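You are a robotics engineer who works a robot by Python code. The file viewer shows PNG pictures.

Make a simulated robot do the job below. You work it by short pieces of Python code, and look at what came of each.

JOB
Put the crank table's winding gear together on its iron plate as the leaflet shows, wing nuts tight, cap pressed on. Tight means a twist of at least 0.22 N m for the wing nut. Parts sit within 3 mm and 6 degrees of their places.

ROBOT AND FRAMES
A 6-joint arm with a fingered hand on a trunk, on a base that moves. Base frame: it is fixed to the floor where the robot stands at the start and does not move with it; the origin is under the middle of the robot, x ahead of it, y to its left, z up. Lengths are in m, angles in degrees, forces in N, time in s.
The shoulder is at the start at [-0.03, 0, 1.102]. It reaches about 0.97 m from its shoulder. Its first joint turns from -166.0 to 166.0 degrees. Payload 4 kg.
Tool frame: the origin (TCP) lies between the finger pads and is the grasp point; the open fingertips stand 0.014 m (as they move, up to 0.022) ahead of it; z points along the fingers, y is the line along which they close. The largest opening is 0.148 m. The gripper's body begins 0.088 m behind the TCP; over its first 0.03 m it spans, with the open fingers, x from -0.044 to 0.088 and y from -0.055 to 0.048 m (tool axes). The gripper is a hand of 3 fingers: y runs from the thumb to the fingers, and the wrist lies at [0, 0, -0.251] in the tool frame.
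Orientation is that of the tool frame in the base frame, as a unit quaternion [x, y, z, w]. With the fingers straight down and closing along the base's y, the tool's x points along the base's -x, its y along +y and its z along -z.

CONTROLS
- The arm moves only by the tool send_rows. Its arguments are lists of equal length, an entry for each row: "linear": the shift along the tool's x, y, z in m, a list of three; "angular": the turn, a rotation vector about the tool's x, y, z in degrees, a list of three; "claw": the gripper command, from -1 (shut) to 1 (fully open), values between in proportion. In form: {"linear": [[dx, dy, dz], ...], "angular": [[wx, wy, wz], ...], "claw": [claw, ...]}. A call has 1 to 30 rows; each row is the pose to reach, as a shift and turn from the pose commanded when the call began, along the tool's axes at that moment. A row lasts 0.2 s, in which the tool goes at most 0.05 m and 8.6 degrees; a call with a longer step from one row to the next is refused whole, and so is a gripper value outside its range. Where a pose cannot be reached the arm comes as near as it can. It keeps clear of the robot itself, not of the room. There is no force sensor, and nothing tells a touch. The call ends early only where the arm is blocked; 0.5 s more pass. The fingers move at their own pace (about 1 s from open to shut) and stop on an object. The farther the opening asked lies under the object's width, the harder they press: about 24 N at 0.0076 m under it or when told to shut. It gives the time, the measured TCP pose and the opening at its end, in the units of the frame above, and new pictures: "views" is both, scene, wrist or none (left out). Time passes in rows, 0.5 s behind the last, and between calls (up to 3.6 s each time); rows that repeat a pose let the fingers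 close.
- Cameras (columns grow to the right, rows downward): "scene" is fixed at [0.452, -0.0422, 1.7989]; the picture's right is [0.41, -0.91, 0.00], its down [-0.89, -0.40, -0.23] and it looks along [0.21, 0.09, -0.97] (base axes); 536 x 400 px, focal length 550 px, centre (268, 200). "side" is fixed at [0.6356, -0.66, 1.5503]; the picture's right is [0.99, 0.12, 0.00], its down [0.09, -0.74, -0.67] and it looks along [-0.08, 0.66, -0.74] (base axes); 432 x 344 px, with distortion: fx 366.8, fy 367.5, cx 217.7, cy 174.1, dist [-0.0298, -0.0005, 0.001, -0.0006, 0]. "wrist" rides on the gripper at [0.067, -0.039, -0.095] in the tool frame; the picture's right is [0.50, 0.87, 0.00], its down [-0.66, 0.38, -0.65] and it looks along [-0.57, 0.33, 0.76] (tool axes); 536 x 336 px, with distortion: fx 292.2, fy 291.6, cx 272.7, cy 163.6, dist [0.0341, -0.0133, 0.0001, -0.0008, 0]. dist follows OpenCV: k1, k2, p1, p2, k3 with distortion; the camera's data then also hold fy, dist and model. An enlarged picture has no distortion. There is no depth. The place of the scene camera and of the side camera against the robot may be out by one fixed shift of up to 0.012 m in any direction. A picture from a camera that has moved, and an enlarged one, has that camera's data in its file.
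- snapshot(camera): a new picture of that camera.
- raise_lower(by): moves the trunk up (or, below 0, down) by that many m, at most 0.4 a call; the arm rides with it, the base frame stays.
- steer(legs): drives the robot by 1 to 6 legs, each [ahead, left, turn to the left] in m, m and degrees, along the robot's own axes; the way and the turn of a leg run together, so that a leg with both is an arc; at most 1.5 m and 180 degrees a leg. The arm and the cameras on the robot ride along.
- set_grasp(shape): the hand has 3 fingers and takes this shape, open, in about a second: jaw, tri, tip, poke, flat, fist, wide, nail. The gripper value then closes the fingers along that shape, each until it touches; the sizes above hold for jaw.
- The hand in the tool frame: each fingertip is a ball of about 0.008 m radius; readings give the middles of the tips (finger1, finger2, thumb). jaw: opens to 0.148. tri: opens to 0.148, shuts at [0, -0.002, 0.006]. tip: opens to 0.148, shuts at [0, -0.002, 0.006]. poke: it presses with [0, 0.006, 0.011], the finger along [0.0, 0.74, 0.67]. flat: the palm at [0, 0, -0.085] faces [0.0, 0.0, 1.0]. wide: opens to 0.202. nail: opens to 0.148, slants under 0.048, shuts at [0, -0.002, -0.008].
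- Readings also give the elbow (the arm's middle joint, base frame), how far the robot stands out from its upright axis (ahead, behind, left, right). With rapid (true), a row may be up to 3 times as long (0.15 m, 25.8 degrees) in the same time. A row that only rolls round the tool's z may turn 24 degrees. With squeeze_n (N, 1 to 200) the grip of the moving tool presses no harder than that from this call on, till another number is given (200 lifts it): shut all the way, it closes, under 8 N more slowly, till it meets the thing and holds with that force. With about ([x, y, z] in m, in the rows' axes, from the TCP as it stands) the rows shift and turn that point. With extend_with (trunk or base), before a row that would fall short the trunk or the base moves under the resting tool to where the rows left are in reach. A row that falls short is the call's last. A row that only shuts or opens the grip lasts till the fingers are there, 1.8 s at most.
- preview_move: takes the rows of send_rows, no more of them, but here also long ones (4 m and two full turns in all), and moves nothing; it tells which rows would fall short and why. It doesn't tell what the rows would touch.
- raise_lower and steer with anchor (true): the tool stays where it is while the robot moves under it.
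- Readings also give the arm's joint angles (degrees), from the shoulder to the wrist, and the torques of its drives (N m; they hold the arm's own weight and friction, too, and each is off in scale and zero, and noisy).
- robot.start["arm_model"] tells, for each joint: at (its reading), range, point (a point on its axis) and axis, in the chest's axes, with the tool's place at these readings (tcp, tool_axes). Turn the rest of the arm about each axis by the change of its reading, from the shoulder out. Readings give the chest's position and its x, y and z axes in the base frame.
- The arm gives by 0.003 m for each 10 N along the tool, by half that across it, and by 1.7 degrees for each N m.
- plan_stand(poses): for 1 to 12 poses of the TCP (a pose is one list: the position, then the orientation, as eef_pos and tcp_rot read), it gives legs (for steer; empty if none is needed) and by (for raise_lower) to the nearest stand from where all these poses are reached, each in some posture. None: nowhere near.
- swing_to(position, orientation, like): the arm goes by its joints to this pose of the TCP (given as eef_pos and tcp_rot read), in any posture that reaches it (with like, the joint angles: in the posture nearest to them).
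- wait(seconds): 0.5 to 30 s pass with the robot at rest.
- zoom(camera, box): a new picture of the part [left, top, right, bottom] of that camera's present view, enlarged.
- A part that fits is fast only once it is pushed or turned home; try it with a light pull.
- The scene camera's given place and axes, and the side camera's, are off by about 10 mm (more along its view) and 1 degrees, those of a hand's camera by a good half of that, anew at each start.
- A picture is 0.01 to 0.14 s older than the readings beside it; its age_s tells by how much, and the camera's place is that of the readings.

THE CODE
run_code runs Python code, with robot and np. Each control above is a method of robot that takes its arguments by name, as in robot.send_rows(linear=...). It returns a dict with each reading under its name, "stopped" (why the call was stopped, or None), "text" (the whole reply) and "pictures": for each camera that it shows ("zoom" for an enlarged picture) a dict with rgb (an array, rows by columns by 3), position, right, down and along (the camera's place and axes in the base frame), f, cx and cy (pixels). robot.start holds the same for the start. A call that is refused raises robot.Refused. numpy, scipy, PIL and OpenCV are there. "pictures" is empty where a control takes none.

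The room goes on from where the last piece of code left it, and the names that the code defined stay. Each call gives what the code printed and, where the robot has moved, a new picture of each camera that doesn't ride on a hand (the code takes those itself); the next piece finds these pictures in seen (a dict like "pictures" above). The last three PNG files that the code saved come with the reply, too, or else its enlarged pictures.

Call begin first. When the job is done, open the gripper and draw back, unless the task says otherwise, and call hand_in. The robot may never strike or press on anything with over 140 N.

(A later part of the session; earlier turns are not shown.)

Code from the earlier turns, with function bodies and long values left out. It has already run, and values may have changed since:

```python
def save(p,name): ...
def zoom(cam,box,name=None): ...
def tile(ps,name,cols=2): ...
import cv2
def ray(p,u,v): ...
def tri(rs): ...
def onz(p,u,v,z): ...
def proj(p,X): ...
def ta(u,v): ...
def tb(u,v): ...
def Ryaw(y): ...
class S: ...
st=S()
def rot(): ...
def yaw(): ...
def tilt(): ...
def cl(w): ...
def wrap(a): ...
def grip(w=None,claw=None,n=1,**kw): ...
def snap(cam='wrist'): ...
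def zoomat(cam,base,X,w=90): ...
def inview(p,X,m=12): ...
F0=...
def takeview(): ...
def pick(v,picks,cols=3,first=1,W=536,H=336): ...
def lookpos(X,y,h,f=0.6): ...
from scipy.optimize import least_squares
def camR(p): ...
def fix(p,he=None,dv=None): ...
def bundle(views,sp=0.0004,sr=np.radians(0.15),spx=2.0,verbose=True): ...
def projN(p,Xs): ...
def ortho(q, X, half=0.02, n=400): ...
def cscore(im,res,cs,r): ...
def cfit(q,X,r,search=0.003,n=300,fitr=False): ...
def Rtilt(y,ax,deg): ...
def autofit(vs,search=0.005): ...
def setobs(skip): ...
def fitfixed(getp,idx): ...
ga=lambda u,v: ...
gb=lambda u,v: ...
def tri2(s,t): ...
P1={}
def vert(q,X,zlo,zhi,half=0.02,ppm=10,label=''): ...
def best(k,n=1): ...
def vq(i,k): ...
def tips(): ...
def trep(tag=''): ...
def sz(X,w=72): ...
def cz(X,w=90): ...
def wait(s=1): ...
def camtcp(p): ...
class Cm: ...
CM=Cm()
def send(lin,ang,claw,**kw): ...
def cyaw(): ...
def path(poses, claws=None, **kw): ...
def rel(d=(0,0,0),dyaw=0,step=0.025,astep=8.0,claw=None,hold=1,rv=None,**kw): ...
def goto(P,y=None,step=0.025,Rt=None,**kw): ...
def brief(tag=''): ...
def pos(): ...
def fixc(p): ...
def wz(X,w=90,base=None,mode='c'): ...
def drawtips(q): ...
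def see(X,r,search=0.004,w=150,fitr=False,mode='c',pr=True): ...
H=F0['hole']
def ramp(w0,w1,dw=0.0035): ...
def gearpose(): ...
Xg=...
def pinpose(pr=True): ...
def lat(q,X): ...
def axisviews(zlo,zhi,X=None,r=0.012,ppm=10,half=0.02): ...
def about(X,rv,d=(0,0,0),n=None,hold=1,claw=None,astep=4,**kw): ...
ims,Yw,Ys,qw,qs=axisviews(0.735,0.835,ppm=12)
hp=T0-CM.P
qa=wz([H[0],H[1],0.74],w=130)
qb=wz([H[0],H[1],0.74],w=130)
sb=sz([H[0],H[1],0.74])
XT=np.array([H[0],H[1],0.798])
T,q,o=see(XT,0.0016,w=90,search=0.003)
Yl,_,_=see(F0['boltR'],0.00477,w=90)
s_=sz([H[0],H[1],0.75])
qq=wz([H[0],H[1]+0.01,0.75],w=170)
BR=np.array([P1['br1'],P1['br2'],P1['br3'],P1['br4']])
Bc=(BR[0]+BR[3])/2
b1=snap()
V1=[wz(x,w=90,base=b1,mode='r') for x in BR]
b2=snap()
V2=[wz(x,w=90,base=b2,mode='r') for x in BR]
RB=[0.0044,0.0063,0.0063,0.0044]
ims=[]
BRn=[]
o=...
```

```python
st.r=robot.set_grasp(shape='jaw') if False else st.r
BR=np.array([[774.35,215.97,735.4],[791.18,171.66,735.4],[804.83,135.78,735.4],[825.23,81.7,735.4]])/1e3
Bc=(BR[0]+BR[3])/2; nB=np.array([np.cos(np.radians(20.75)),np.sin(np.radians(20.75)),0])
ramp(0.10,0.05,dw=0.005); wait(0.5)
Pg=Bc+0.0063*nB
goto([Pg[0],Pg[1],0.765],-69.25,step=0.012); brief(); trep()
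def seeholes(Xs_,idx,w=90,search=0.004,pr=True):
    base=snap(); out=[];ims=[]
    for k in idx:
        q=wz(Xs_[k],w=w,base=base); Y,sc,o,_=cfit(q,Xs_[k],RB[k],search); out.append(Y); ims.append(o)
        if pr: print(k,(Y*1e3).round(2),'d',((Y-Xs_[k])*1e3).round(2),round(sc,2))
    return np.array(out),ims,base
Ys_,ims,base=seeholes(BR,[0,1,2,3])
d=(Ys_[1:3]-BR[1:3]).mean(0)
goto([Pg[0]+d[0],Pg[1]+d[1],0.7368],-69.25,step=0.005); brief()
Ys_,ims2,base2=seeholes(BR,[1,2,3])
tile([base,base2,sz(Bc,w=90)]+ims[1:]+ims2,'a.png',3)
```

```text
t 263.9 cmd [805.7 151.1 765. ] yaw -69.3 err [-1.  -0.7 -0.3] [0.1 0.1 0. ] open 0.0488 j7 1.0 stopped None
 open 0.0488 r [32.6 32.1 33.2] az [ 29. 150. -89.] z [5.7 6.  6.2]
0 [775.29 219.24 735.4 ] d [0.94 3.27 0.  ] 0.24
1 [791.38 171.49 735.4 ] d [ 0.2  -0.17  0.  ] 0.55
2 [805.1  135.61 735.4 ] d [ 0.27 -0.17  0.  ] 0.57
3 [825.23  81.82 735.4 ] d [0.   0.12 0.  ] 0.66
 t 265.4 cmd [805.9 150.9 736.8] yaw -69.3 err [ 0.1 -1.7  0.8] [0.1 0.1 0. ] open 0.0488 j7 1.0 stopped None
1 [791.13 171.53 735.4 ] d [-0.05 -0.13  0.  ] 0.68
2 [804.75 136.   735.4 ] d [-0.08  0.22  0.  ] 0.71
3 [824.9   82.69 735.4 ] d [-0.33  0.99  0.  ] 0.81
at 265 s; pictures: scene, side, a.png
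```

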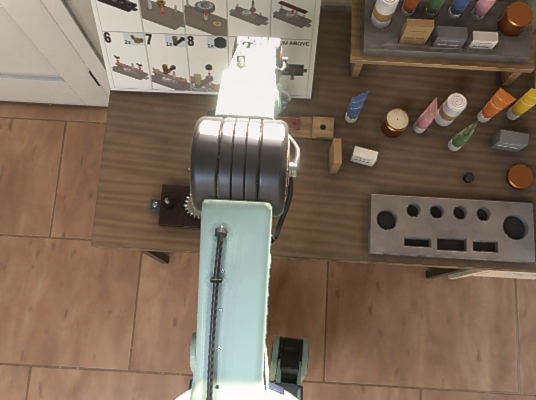

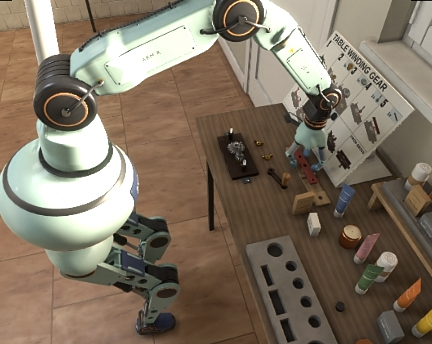

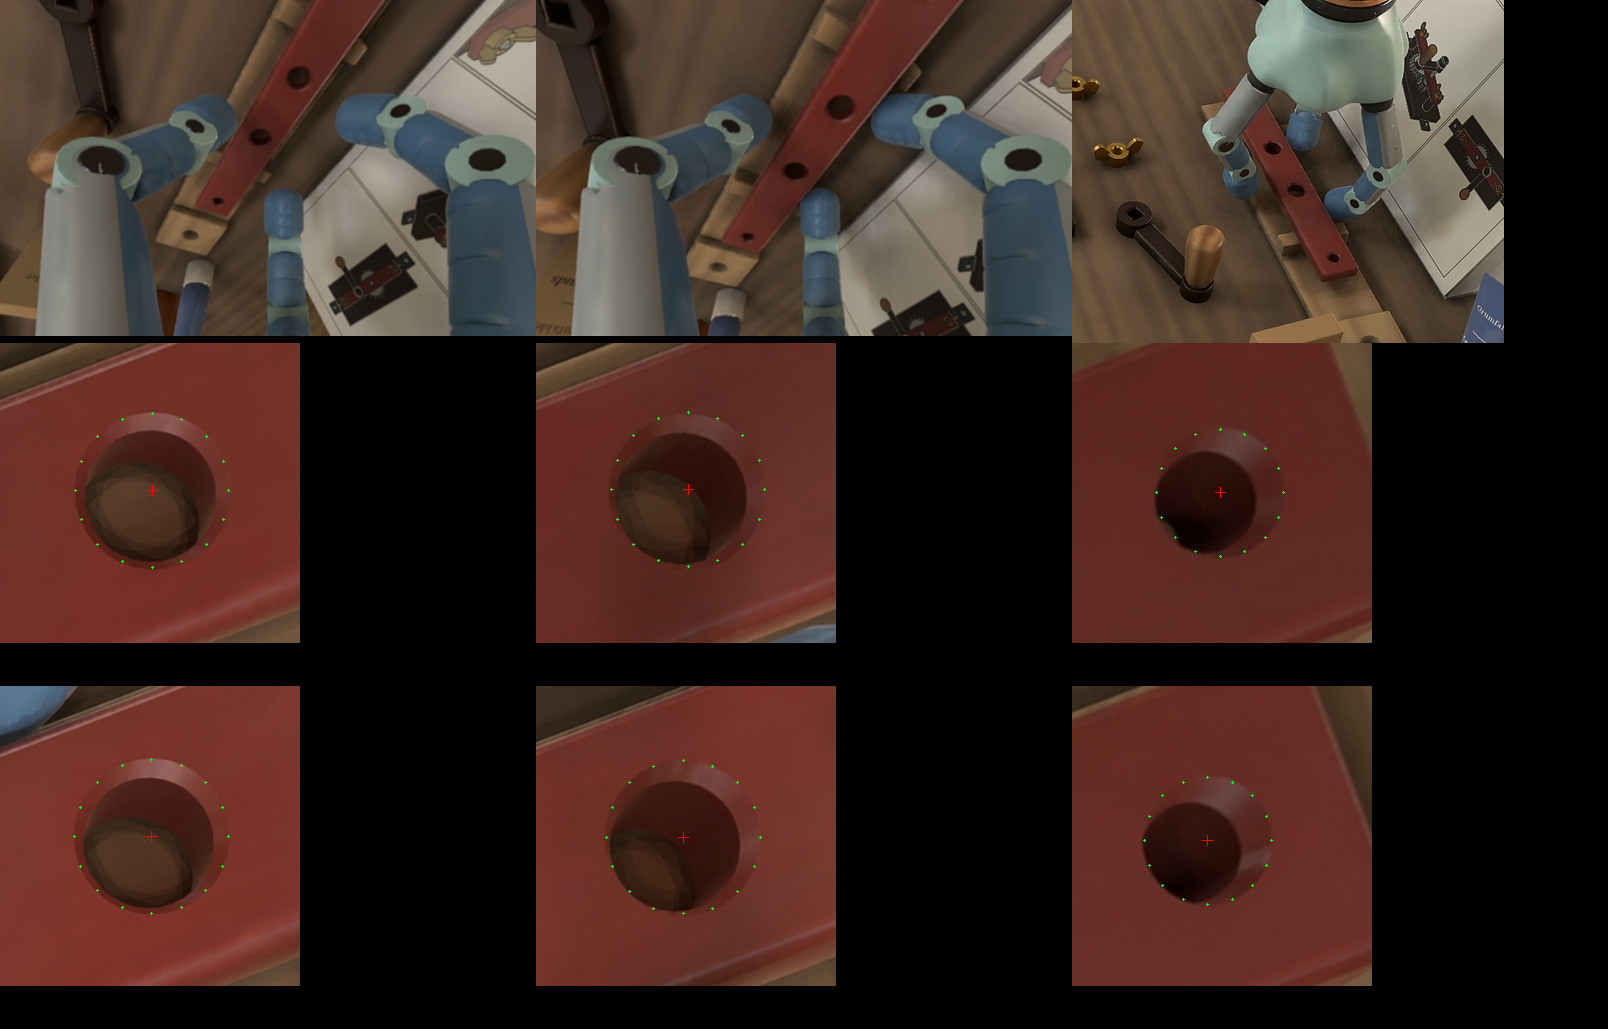

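```python
grip(claw=-1,squeeze_n=4,n=1); wait(0.5); trep()
grip(claw=-1,squeeze_n=10,n=2); trep(); brief()
Ys0,ims0,base0=seeholes(BR,[1,2,3],search=0.005)
rel([0,0,0.02],step=0.004); brief(); trep()
BRh=BR.copy(); BRh[1:]=Ys0; BRh[:,2]+=0.02
Ys1,ims1,base1=seeholes(BRh,[1,2,3],search=0.005)
tile([base0,base1,sz(Bc+[0,0,0.01],w=90)]+ims0+ims1,'a.png',3)
```

```text
open 0.0313 r [21.6 22.  23.9] az [ 35. 145. -90.] z [5.6 5.1 6.3]
 open 0.0292 r [17.6 17.9 23.9] az [ 38. 143. -90.] z [3.3 3.4 6.3]
 t 268.1 cmd [805.9 150.9 736.8] yaw -69.3 err [ 0.1 -1.6  0.4] [0.1 0.1 0. ] open 0.0292 j7 1.0 stopped None
1 [791.36 171.11 735.4 ] d [ 0.18 -0.55  0.  ] 0.66
2 [804.75 135.39 735.4 ] d [-0.08 -0.39  0.  ] 0.69
3 [824.73  81.62 735.4 ] d [-0.5  -0.08  0.  ] 0.75
 t 269.6 cmd [805.9 150.9 756.8] yaw -69.3 err [ 0.1 -0.1  1.2] [0.1 0.1 0. ] open 0.0278 j7 1.0 stopped None
 open 0.0278 r [17.1 15.3 23.9] az [ 39. 139. -90.] z [2.4 3.3 6.3]
1 [790.48 171.07 755.4 ] d [-0.89 -0.04  0.  ] 0.77
2 [803.87 135.64 755.4 ] d [-0.89  0.26  0.  ] 0.62
3 [823.64  82.67 755.4 ] d [-1.09  1.05  0.  ] 0.77
at 270 s; pictures: scene, side, a.png
```

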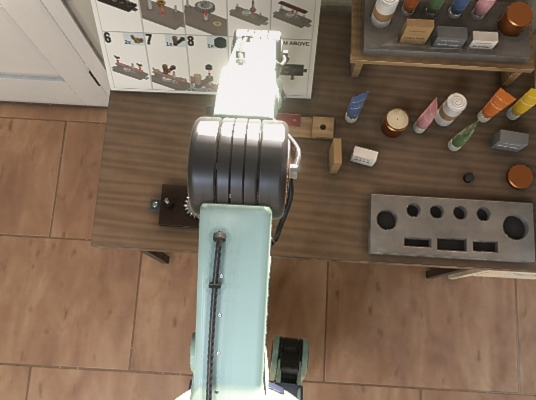

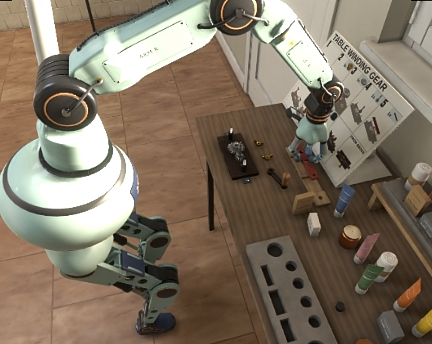

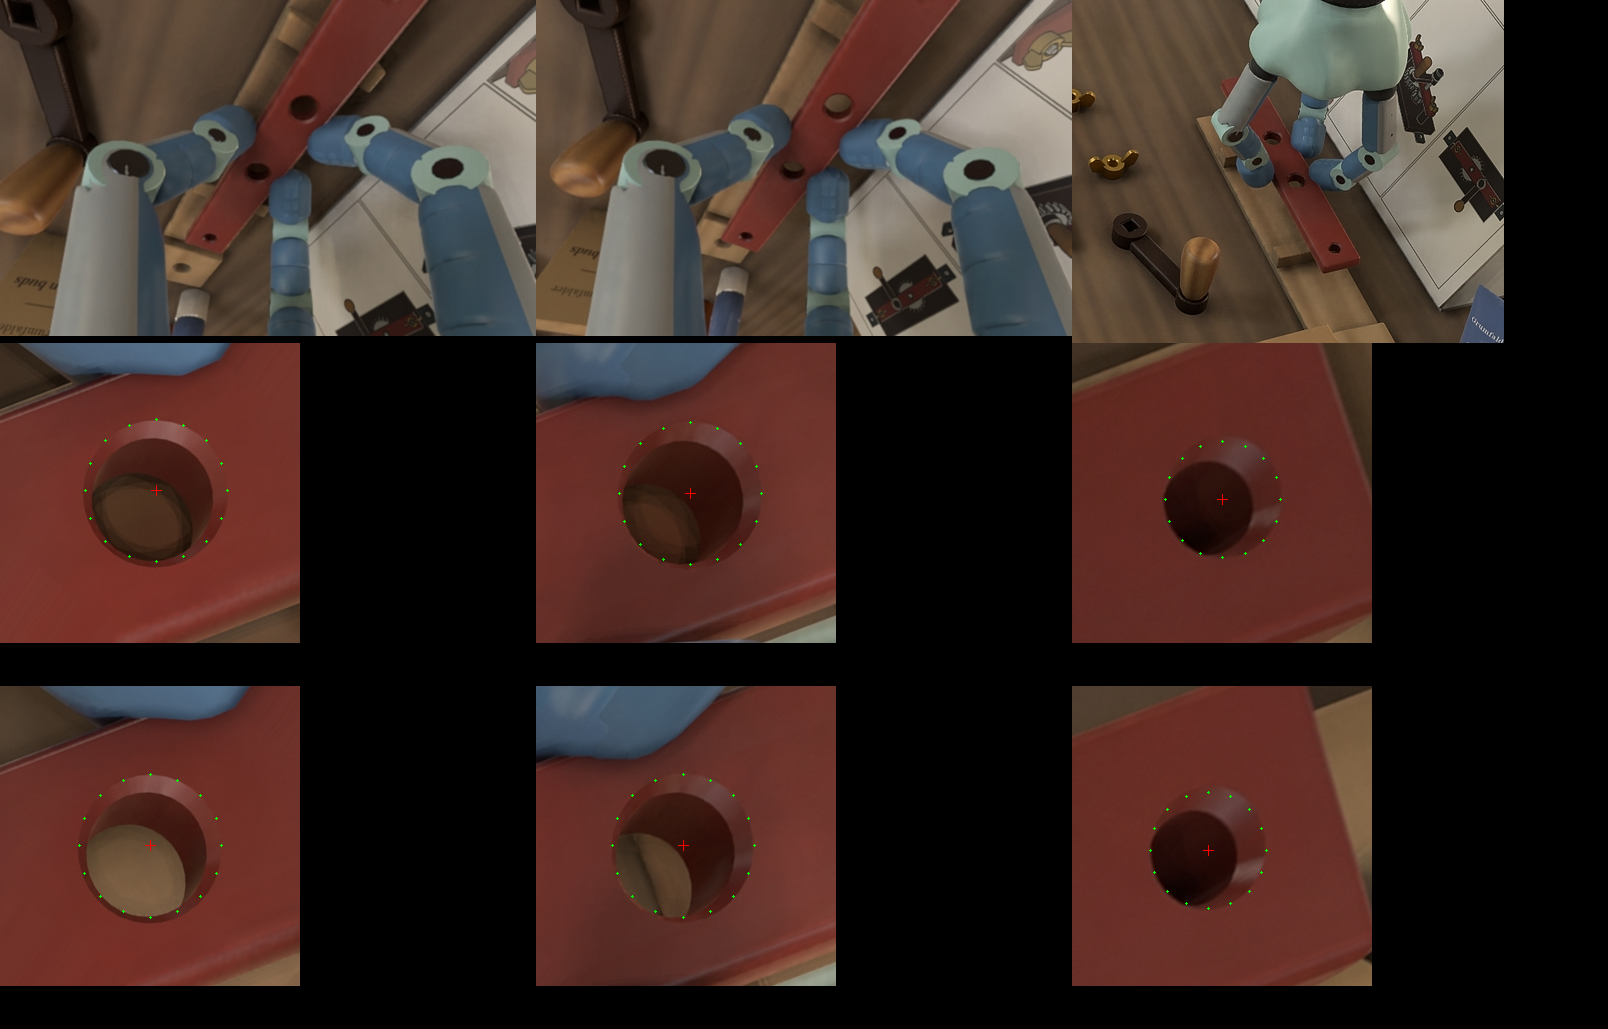

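```python
wait(1); trep()
rel([0,0,-0.0205],step=0.004); brief(); trep()
ramp(0.026,0.05); wait(0.7); trep()
Ys0,ims0,base0=seeholes(BR,[1,2,3],search=0.005)
tile([base0]+ims0,'a.png',2)
```

```text
open 0.0289 r [15.3 15.6 23.9] az [ 45. 135. -90.] z [3.5 2.1 6.3]
 t 272.1 cmd [805.9 150.9 736.3] yaw -69.3 err [ 0.7 -1.   0.5] [ 0.1 -0.1  0. ] open 0.0289 j7 1.0 stopped None
 open 0.0289 r [15.3 14.2 23.9] az [ 45. 139. -90.] z [3.5 1.7 6.3]
 open 0.0495 r [32.6 32.  33.2] az [ 31. 151. -90.] z [6.1 6.  6. ]
1 [790.4  171.29 735.4 ] d [-0.78 -0.37  0.  ] 0.7
2 [803.85 135.61 735.4 ] d [-0.98 -0.17  0.  ] 0.73
3 [823.88  81.9  735.4 ] d [-1.35  0.2   0.  ] 0.76
at 275 s; pictures: scene, side, a.png
```

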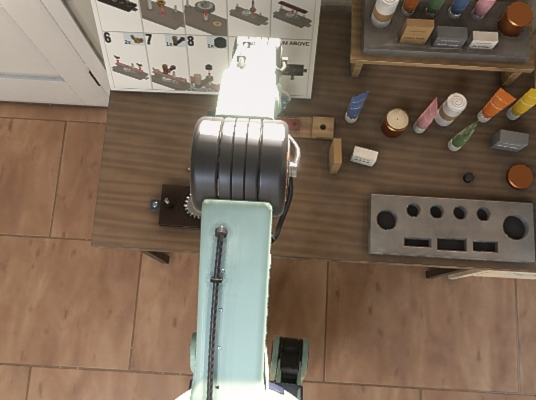

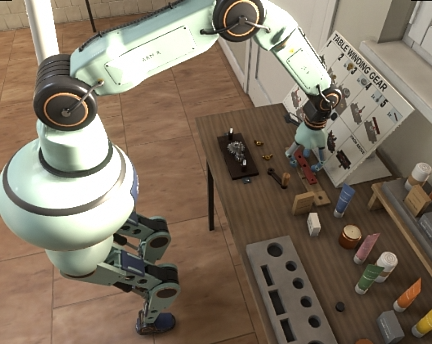

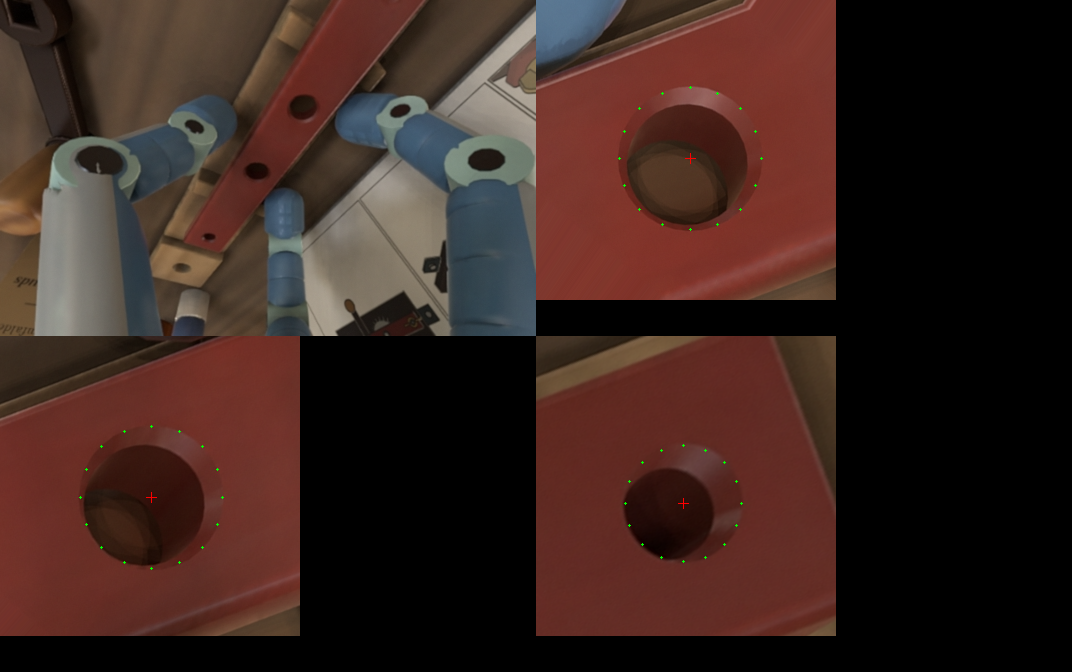

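```python
BR[1:]=Ys0; BR[0]=BR[1]+(BR[1]-BR[2])/np.linalg.norm(BR[1]-BR[2])*0.0475; Bc=(BR[0]+BR[3])/2
rel([0,0,0.08],step=0.015)
st.r=robot.set_grasp(shape='jaw'); st.claw=1
grip(0.06); ramp(0.06,0.05,dw=0.005); wait(0.7); trep()
Pg=Bc+0.0055*nB
goto([Pg[0],Pg[1],0.76],-69.4,step=0.012); goto([Pg[0],Pg[1],0.736],-69.4,step=0.005); brief()
Ys0,ims0,base0=seeholes(BR,[1,2,3],search=0.005)
grip(claw=-1,squeeze_n=5,n=1); trep()
for i in range(4): wait(1); trep()
Ys1,ims1,base1=seeholes(BR,[1,2,3],search=0.005)
tile([base0,base1]+ims1,'a.png',3)
```

```text
open 0.0488 r [32.7 32.8 33.3] az [ 30. 150. -90.] z [5.8 5.9 6.2]
 t 284.6 cmd [803.9 150.8 736. ] yaw -69.4 err [-0.1 -2.   0.9] [-0.   0.  -0.2] open 0.0491 j7 1.6 stopped None
1 [790.86 170.64 735.4 ] d [ 0.46 -0.65  0.  ] 0.59
2 [804.03 134.88 735.4 ] d [ 0.18 -0.74  0.  ] 0.71
3 [823.91  81.   735.4 ] d [ 0.03 -0.89  0.  ] 0.74
 open 0.031 r [23.2 22.8 22.9] az [ 35. 147. -89.] z [4.4 4.6 6. ]
 open 0.0303 r [21.  21.2 22.9] az [ 33. 146. -89.] z [4.9 5.3 6. ]
 open 0.0306 r [21.  22.8 22.9] az [ 33. 148. -89.] z [4.9 4.9 6. ]
 open 0.0306 r [21.  22.8 22.9] az [ 33. 148. -89.] z [4.9 4.9 6. ]
 open 0.0306 r [21.  22.8 22.9] az [ 33. 148. -89.] z [4.9 4.9 6. ]
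1 [790.58 170.46 735.4 ] d [ 0.18 -0.83  0.  ] 0.63
2 [803.66 134.67 735.4 ] d [-0.18 -0.95  0.  ] 0.72
3 [823.31  80.65 735.4 ] d [-0.58 -1.24  0.  ] 0.74
at 290 s; pictures: scene, side, a.png
```

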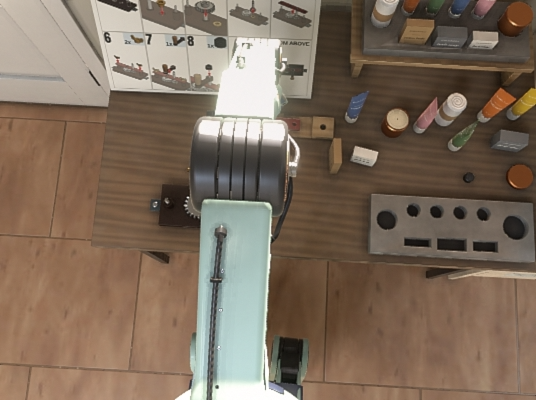

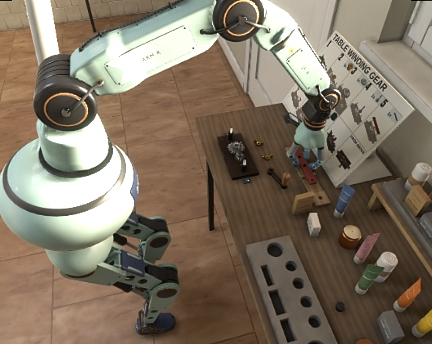

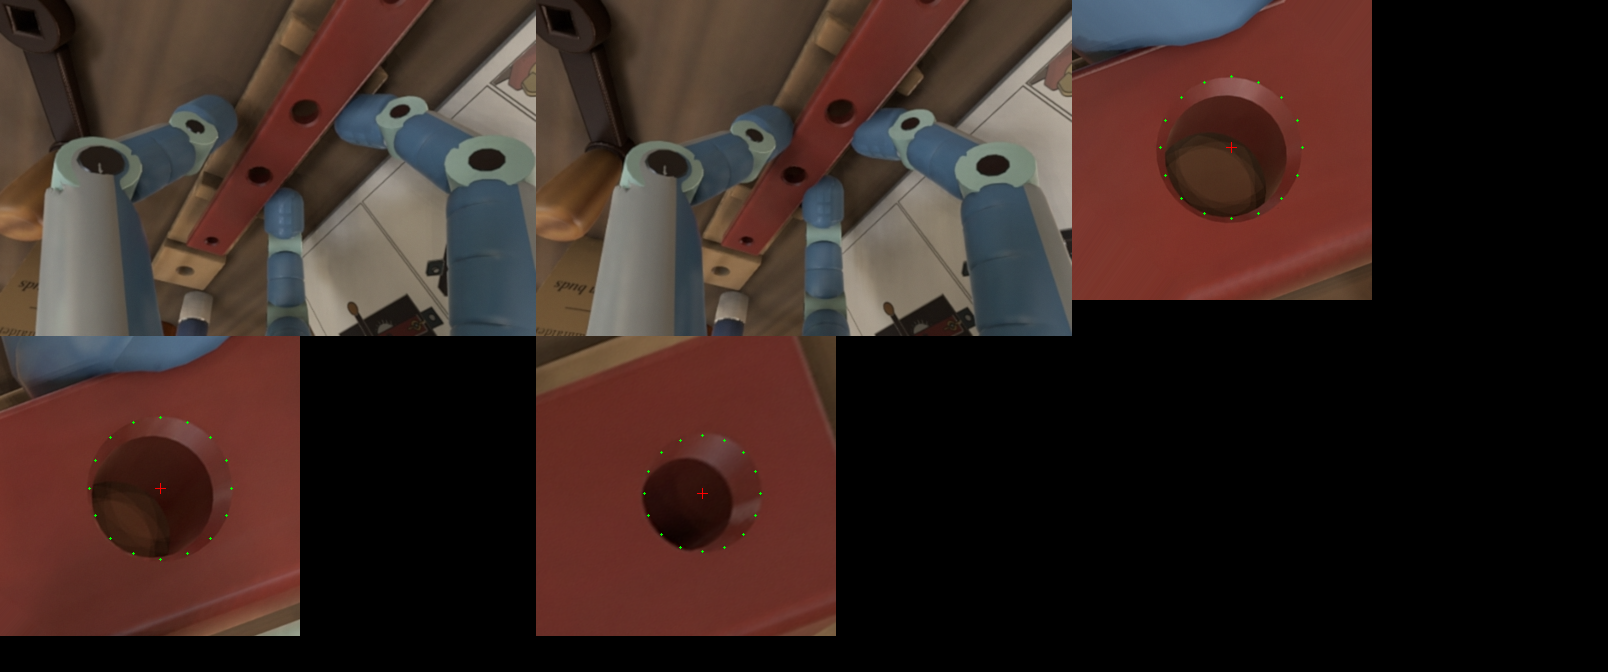

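```python
rel([0,0,0.012],step=0.003); brief(); trep()
BRh=BR.copy(); BRh[1:]=Ys1; BRh[:,2]+=0.012
Ys2,ims2,base2=seeholes(BRh,[1,2,3],search=0.005)
for i in range(3): wait(1.5); trep()
Ys3,ims3,base3=seeholes(BRh,[1,2,3],search=0.005)
tile([base3,sz(Bc+[0,0,0.01],w=90)]+ims3,'a.png',3)
```

```text
t 291.1 cmd [803.9 150.8 748. ] yaw -69.4 err [-0.5  0.1  0. ] [-0.   0.  -0.2] open 0.0303 j7 1.5 stopped None
 open 0.0303 r [21.  22.8 24.6] az [ 33. 148. -89.] z [4.9 4.9 6.3]
1 [790.3  170.61 747.4 ] d [-0.28  0.15  0.  ] 0.65
2 [803.05 134.6  747.4 ] d [-0.61 -0.07  0.  ] 0.6
3 [822.17  80.17 747.4 ] d [-1.14 -0.48  0.  ] 0.72
 open 0.03 r [21.  22.8 24.5] az [ 33. 148. -90.] z [4.9 4.9 6.9]
 open 0.03 r [21.  22.8 24.5] az [ 33. 148. -90.] z [4.9 4.9 6.9]
 open 0.03 r [21.  22.8 24.5] az [ 33. 148. -90.] z [4.9 4.9 6.9]
1 [789.86 170.64 747.4 ] d [-0.72  0.18  0.  ] 0.7
2 [802.9 134.7 747.4] d [-0.76  0.04  0.  ] 0.65
3 [822.35  80.44 747.4 ] d [-0.95 -0.21  0.  ] 0.73
at 296 s; pictures: scene, side, a.png
```

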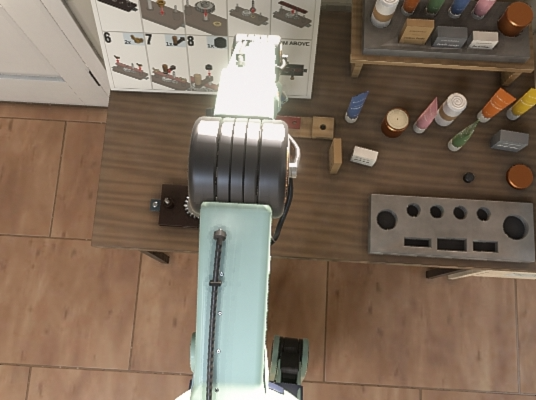

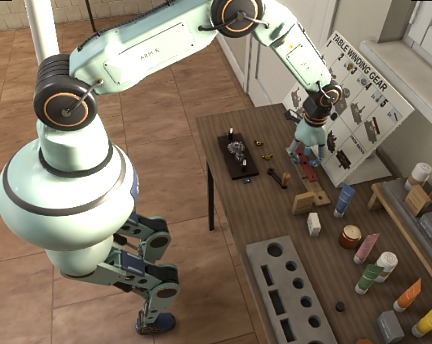

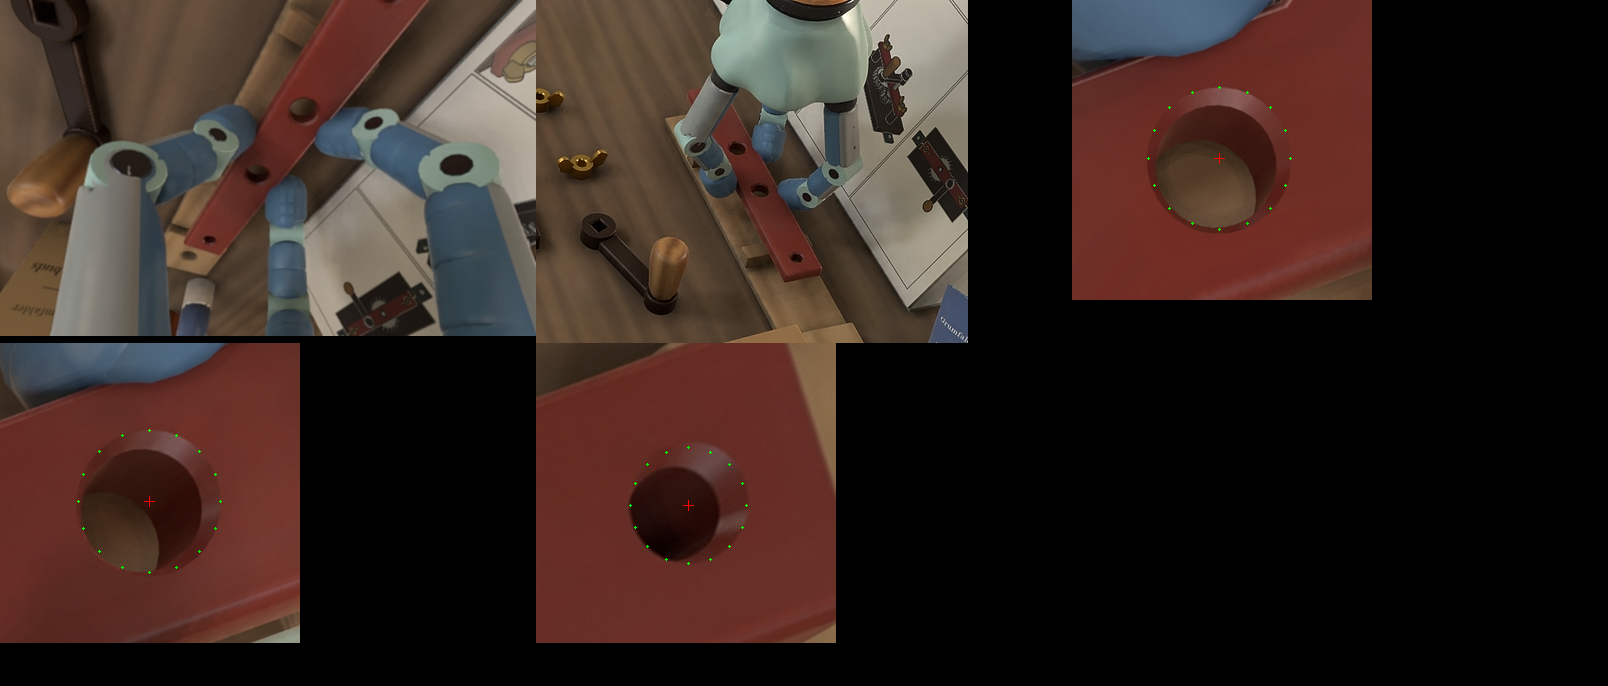

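```python
BRh[1:]=Ys3; BRh[0]=BRh[1]+(BRh[1]-BRh[3])/np.linalg.norm(BRh[1]-BRh[3])*0.0475
BRt=CM.R.inv().apply(BRh-CM.P)   # holes in tool frame
print(BRt*1e3)
rel([0,0,0.845-CM.P[2]],step=0.008); trep()
PL=np.array([F0['studR'],F0['hole'],F0['axle'],F0['studL']]); PLc=(PL[0]+PL[3])/2
goto([0.63,0.16,0.845],step=0.012); brief(); trep()
rel(dyaw=90,astep=4); trep(); rel(dyaw=90.9,astep=4); brief(); trep(); print(st.r['joint angles'])
BRw=CM.P+CM.R.apply(BRt)
Ys4,ims4,base4=seeholes(BRw,[1,2,3],search=0.004)
tile([base4,sz(CM.P,w=100)]+ims4,'a.png',3)
```

```text
[[ 71.0412  -5.4945   0.6   ]
 [ 23.5458  -6.1518   0.6   ]
 [-14.6832  -6.5941   0.6   ]
 [-72.3171  -7.4785   0.6   ]]
 open 0.03 r [21.  22.8 24.5] az [ 33. 148. -90.] z [4.9 4.9 6.9]
 t 302.1 cmd [630. 160. 845.] yaw -69.4 err [0.1 0.  0.4] [ 0.   0.  -0.2] open 0.03 j7 14.0 stopped None
 open 0.03 r [21.  22.8 24.5] az [ 33. 148. -90.] z [4.9 4.9 6.9]
 open 0.03 r [21.  22.8 24.5] az [ 33. 148. -90.] z [4.9 4.9 6.9]
 t 312.3 cmd [630. 160. 845.] yaw 111.5 err [0.  0.1 0.1] [-0.1 -0.3 -0.3] open 0.0296 j7 -166.5 stopped None
 open 0.0296 r [21.  22.8 24.5] az [ 33. 148. -90.] z [4.9 4.9 6.9]
[-10.0, 26.9, 0.0, 117.0, -3.6, 27.3, -166.5]
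1 [644.9  140.21 844.4 ] d [ 0.55 -0.13  0.  ] 0.86
2 [631.2  175.66 844.4 ] d [ 0.45 -0.42  0.  ] 0.84
3 [610.92 228.77 844.4 ] d [ 0.46 -1.26  0.  ] 0.8
at 312 s; pictures: scene, side, a.png
```

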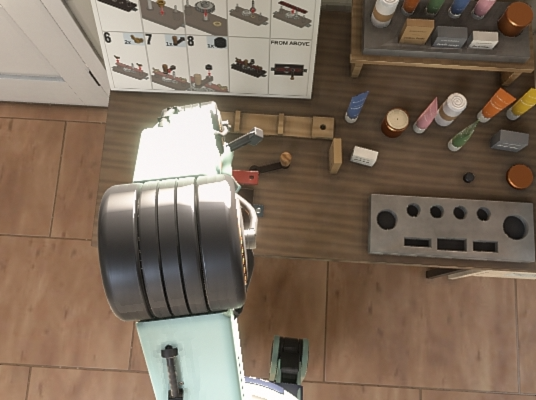

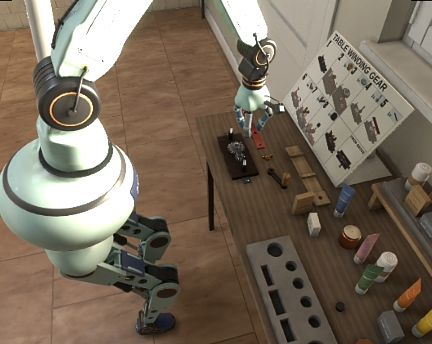

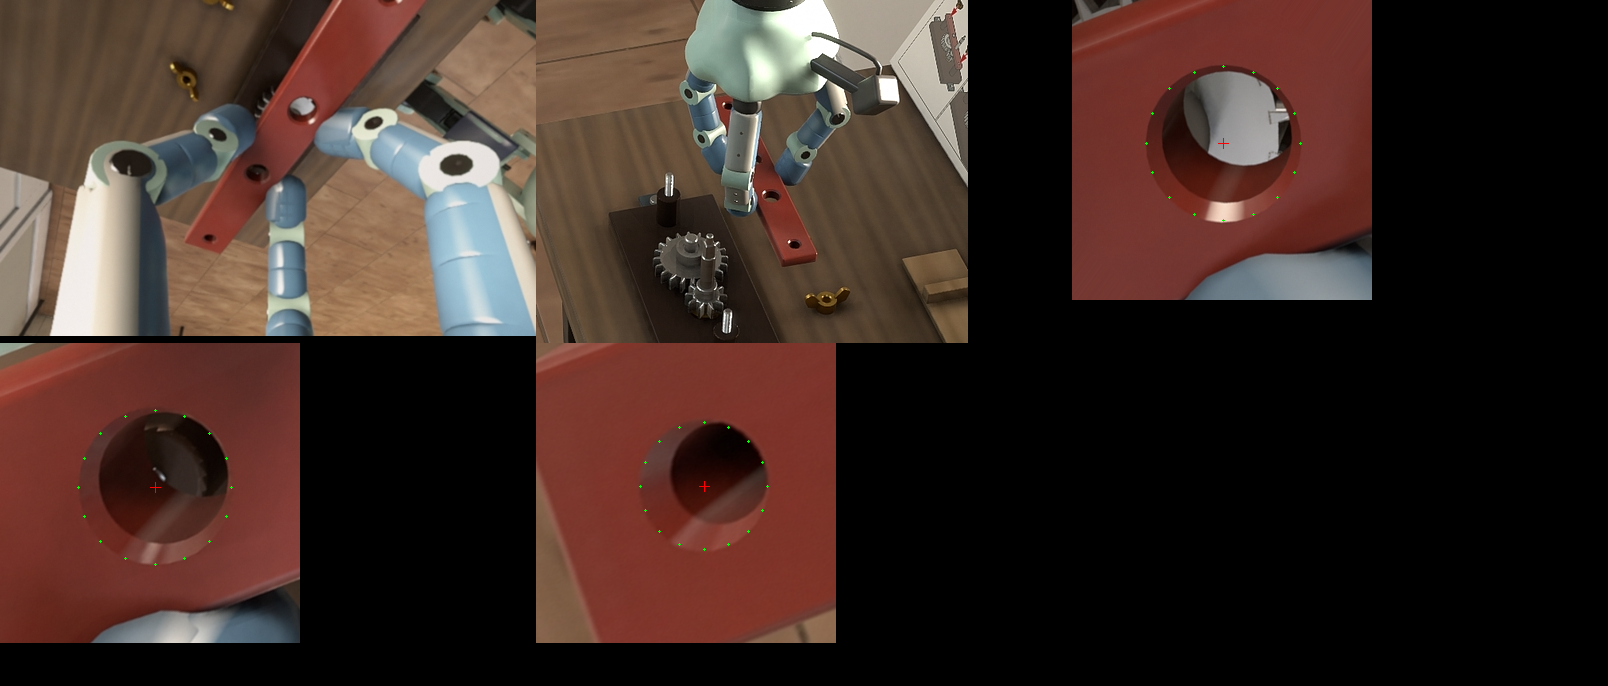

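```python
SB=np.array([0,0.0476,0.0860,0.1440])-0.072
def unit(v): v=np.array(v,float); return v/np.linalg.norm(v)
uP=unit((PL[3]-PL[0])*[1,1,0]); print('row az',np.degrees(np.arctan2(uP[1],uP[0])))
BRw[1:]=Ys4; BRw[0]=BRw[1]+unit(BRw[1]-BRw[3])*0.0476
BRt=CM.R.inv().apply(BRw-CM.P)
c=(BRw[0]+BRw[3])/2; u=unit(BRw[3]-BRw[0]); dyw=np.degrees(np.arctan2(uP[1],uP[0])-np.arctan2(u[1],u[0])); print(dyw)
about(c,[0,0,dyw],d=[PLc[0]-c[0],PLc[1]-c[1],0],n=5); rel([0,0,0.814-CM.P[2]],step=0.006); brief(); trep()
def bridgepose(BRt,wi=(1,2,3),si=(0,1,3),mode='r',pr=True):
    BRw=CM.P+CM.R.apply(BRt); base=snap(); rs=[];ims=[];qs={}
    for k in wi:
        q=wz(BRw[k],w=90,base=base,mode=mode); Y,sc,o,_=cfit(q,BRw[k],RB[k],0.003); rs.append((k,ray(q,*proj(q,Y)),1/0.15e-3)); ims.append(o); qs[k]=(q,Y)
    s_=sz(BRw.mean(0),w=80)
    for k in si:
        Y,sc,o,_=cfit(s_,BRw[k],RB[k]-0.0003,0.004); rs.append((k,ray(s_,*proj(s_,Y)),1/0.4e-3)); ims.append(o)
    def P_(x): return x[:3]+np.outer(SB,[np.cos(x[3])*np.cos(x[4]),np.sin(x[3])*np.cos(x[4]),np.sin(x[4])])
    def res(x):
        X=P_(x); return np.concatenate([np.cross(X[k]-o,d)*w for k,(o,d),w in rs])
    s=least_squares(res,np.r_[(BRw[0]+BRw[3])/2,np.radians(111.5),0],x_scale=1e-3,loss='soft_l1'); X=P_(s.x)
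    if pr: print('centre',(s.x[:3]*1e3).round(2),'az,pitch',np.degrees(s.x[3:]).round(2),'res',np.linalg.norm(res(s.x).reshape(-1,3),axis=1).round(1)); print(((X-PL)*1e3).round(2))
    for k in (1,2):
        if k in qs:
            q,Y=qs[k]; Yt,s1,o1,_=cfit(q,Y-[0,0,0.001],0.0053,0.001); Yb,s2,o2,_=cfit(q,Y-[0,0,0.007],0.0053,0.0015); ims+= [o1,o2]
            if pr: print(k,'inner top',((Yt-Y)*1e3).round(2),round(s1,2),'inner bottom',((Yb-Y)*1e3).round(2),round(s2,2))
    return X,ims,base,s_
X,ims,base,s_=bridgepose(BRt)
tile(ims,'a.png',5); tile([base,s_],'b.png')
```

```text
row az 111.45376940487884
0.45856112375759017
 t 315.3 cmd [588.9 165.4 814. ] yaw 112.0 err [-0.2  0.2 -0.7] [-0.  -0.3 -0.4] open 0.0286 j7 -160.5 stopped None
 open 0.0286 r [22.2 21.9 23. ] az [ 38. 141. -91.] z [5.  5.8 7.2]
centre [593.26 169.51 810.5 ] az,pitch [111.32  -0.52] res [2.7 0.4 0.3 2.2 2.6 2.8]
[[-2.22  1.76 40.59]
 [-1.92  1.62 86.28]
 [-1.9   1.78 51.18]
 [-1.87  1.78 39.45]]
1 inner top [-0.11 -0.02 -1.  ] 0.92 inner bottom [-0.19  0.01 -7.  ] 0.6
2 inner top [ 0.1  -0.07 -1.  ] 1.13 inner bottom [-0.14 -0.1  -7.  ] 0.47
at 315 s; pictures: scene, side, a.png, b.png
```

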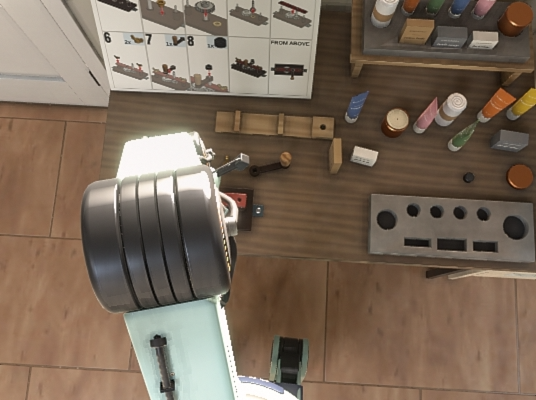

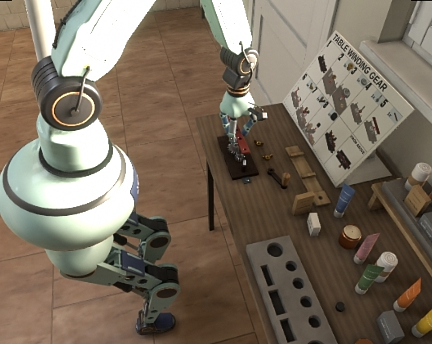

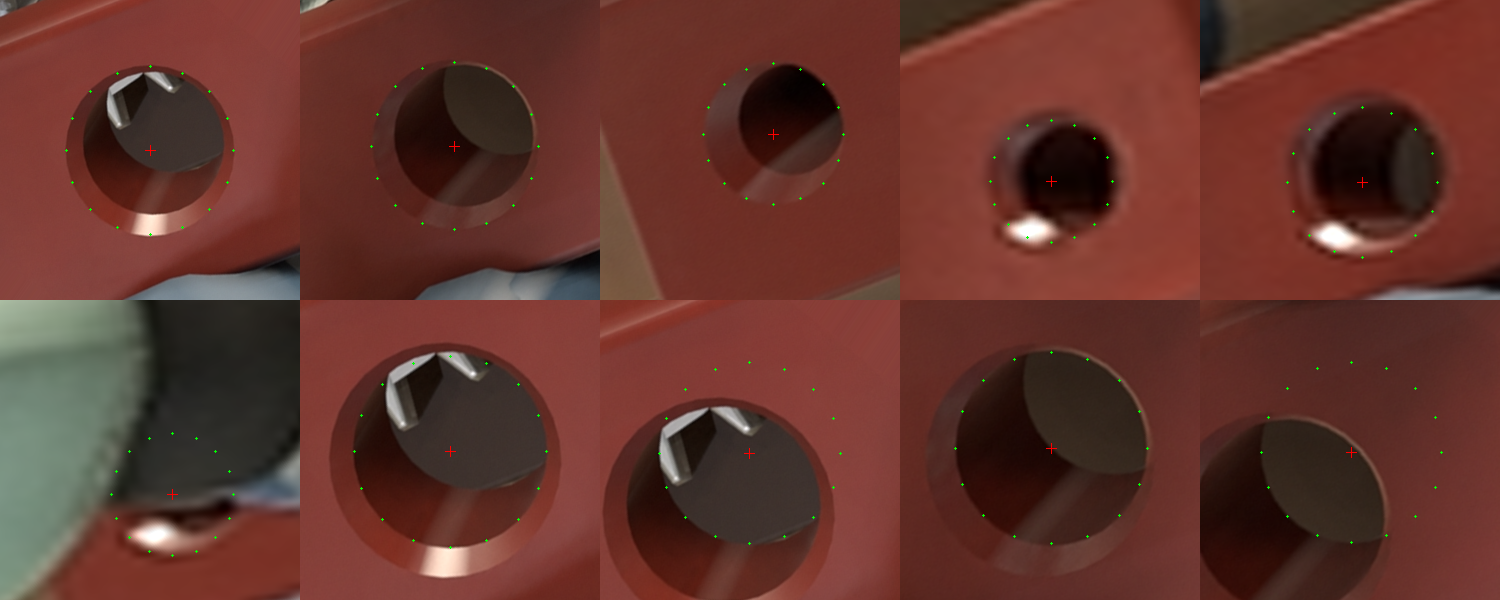

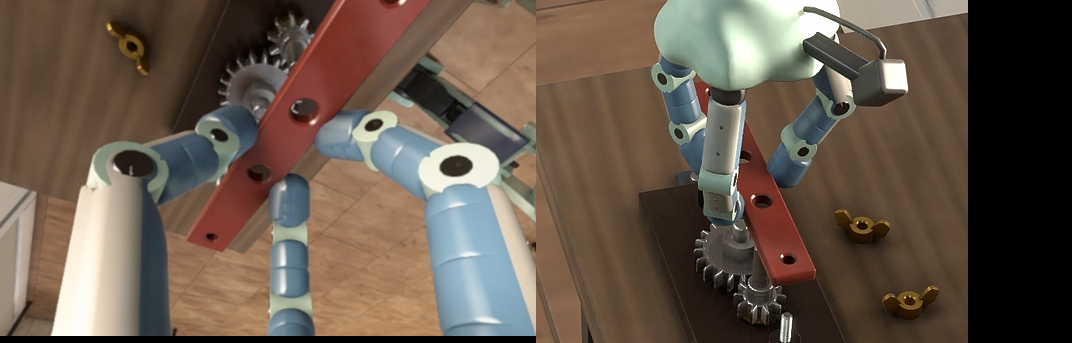

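```python
X,_,_,_=bridgepose(BRt,si=(),mode='c')
BRw=CM.P+CM.R.apply(BRt)
Yh,ims,base=seeholes(BRw,[1,2,3],search=0.003); print('to target',((PL[1:]-Yh)*1e3).round(2))
Yn,q,o=see(F0['nut2'],0.0075,w=90); print('nut2 off',(Yn-F0['nut2'])*1e3)
Yg2,q,o2=see(Xg-[0,0,0.01],0.0223,w=120); print('gear off',(Yg2-Xg)*1e3)
ims+=[o,o2]
s_=sz(BRw[1]); ims+=[ortho(s_,BRw[0],0.012,300),ortho(s_,BRw[1],0.012,300),ortho(s_,F0['studR'],0.012,300)]
for im in ims[-3:]: cv2.drawMarker(im,(150,150),(0,255,0),cv2.MARKER_CROSS,200,1)
tile(ims,'a.png',4)
```

```text
centre [594.   168.3  812.63] az,pitch [111.72  -1.27] res [0.2 0.3 0.1]
[[-1.02  0.74 43.65]
 [-1.03  0.48 88.73]
 [-1.25  0.53 53.14]
 [-1.58  0.37 40.65]]
1 inner top [-0.12 -0.02 -1.  ] 0.91 inner bottom [-0.2 -0.  -7. ] 0.6
2 inner top [ 0.07 -0.11 -1.  ] 1.14 inner bottom [-0.15 -0.11 -7.  ] 0.49
1 [603.16 145.59 813.4 ] d [-0.78 -0.17  0.  ] 0.89
2 [589.5  180.61 813.4 ] d [-0.47 -0.48  0.  ] 0.63
3 [569.46 232.49 813.4 ] d [ 0.2  -1.55  0.  ] 0.81
to target [[  0.9   -0.42 -88.96]
 [  0.58   0.17 -54.22]
 [ -0.5    2.32 -43.01]]
seen [695.8 170.  719.5] score 0.10 r 7.50 rel [106.9   4.6 -94.5]
nut2 off [3.7153 0.5513 0.    ]
seen [590.4 180.8 739.4] score 0.54 r 22.30 rel [  1.5  15.4 -74.6]
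gear off [  0.3399   0.0757 -10.    ]
at 315 s; pictures: a.png
```

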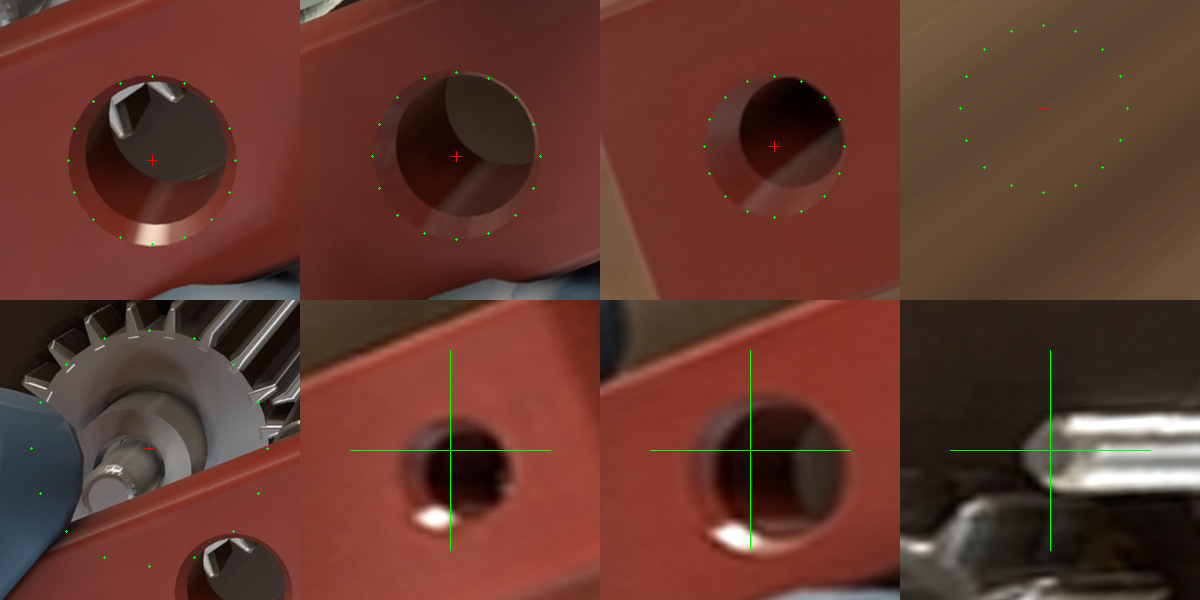

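```python
X0=X.copy(); BRt=CM.R.inv().apply(X0-CM.P)
about(X0.mean(0),np.cross(uP,[0,0,1])*1.0+[0,0,-0.15],d=[0.0013,-0.0005,0])
rel([0,0,-0.015],step=0.003); brief(); trep()
X,ims,base,s_=bridgepose(BRt,si=(),mode='c')
Yp,q,o=see(XT,0.0016,w=90,search=0.003); print('pin-hole',(Yp-X[1])*1e3)
tile([base,s_,q]+ims[:3]+[o],'a.png',3)
```

```text
t 317.1 cmd [590.2 164.9 799. ] yaw 111.8 err [ 0.4 -0.6 -0.3] [ 0.  -0.2 -0. ] open 0.029 j7 -164.2 stopped None
 open 0.029 r [22.1 21.9 23. ] az [ 38. 141. -91.] z [4.8 5.8 7.2]
centre [594.91 168.04 797.21] az,pitch [111.7   -0.69] res [0.1 0.2 0.1]
[[-0.12  0.46 27.51]
 [-0.12  0.2  73.06]
 [-0.34  0.27 37.86]
 [-0.67  0.12 25.95]]
1 inner top [ 0.07 -0.02 -1.  ] 0.89 inner bottom [-0.14  0.05 -7.  ] 0.69
2 inner top [ 0.04 -0.1  -1.  ] 0.97 inner bottom [-0.19  0.01 -7.  ] 0.47
seen [604.3 145.  798. ] score 1.01 r 1.60 rel [ 14.1 -19.9  -1. ]
pin-hole [ 0.3975 -0.3313  0.4965]
at 317 s; pictures: scene, side, a.png
```

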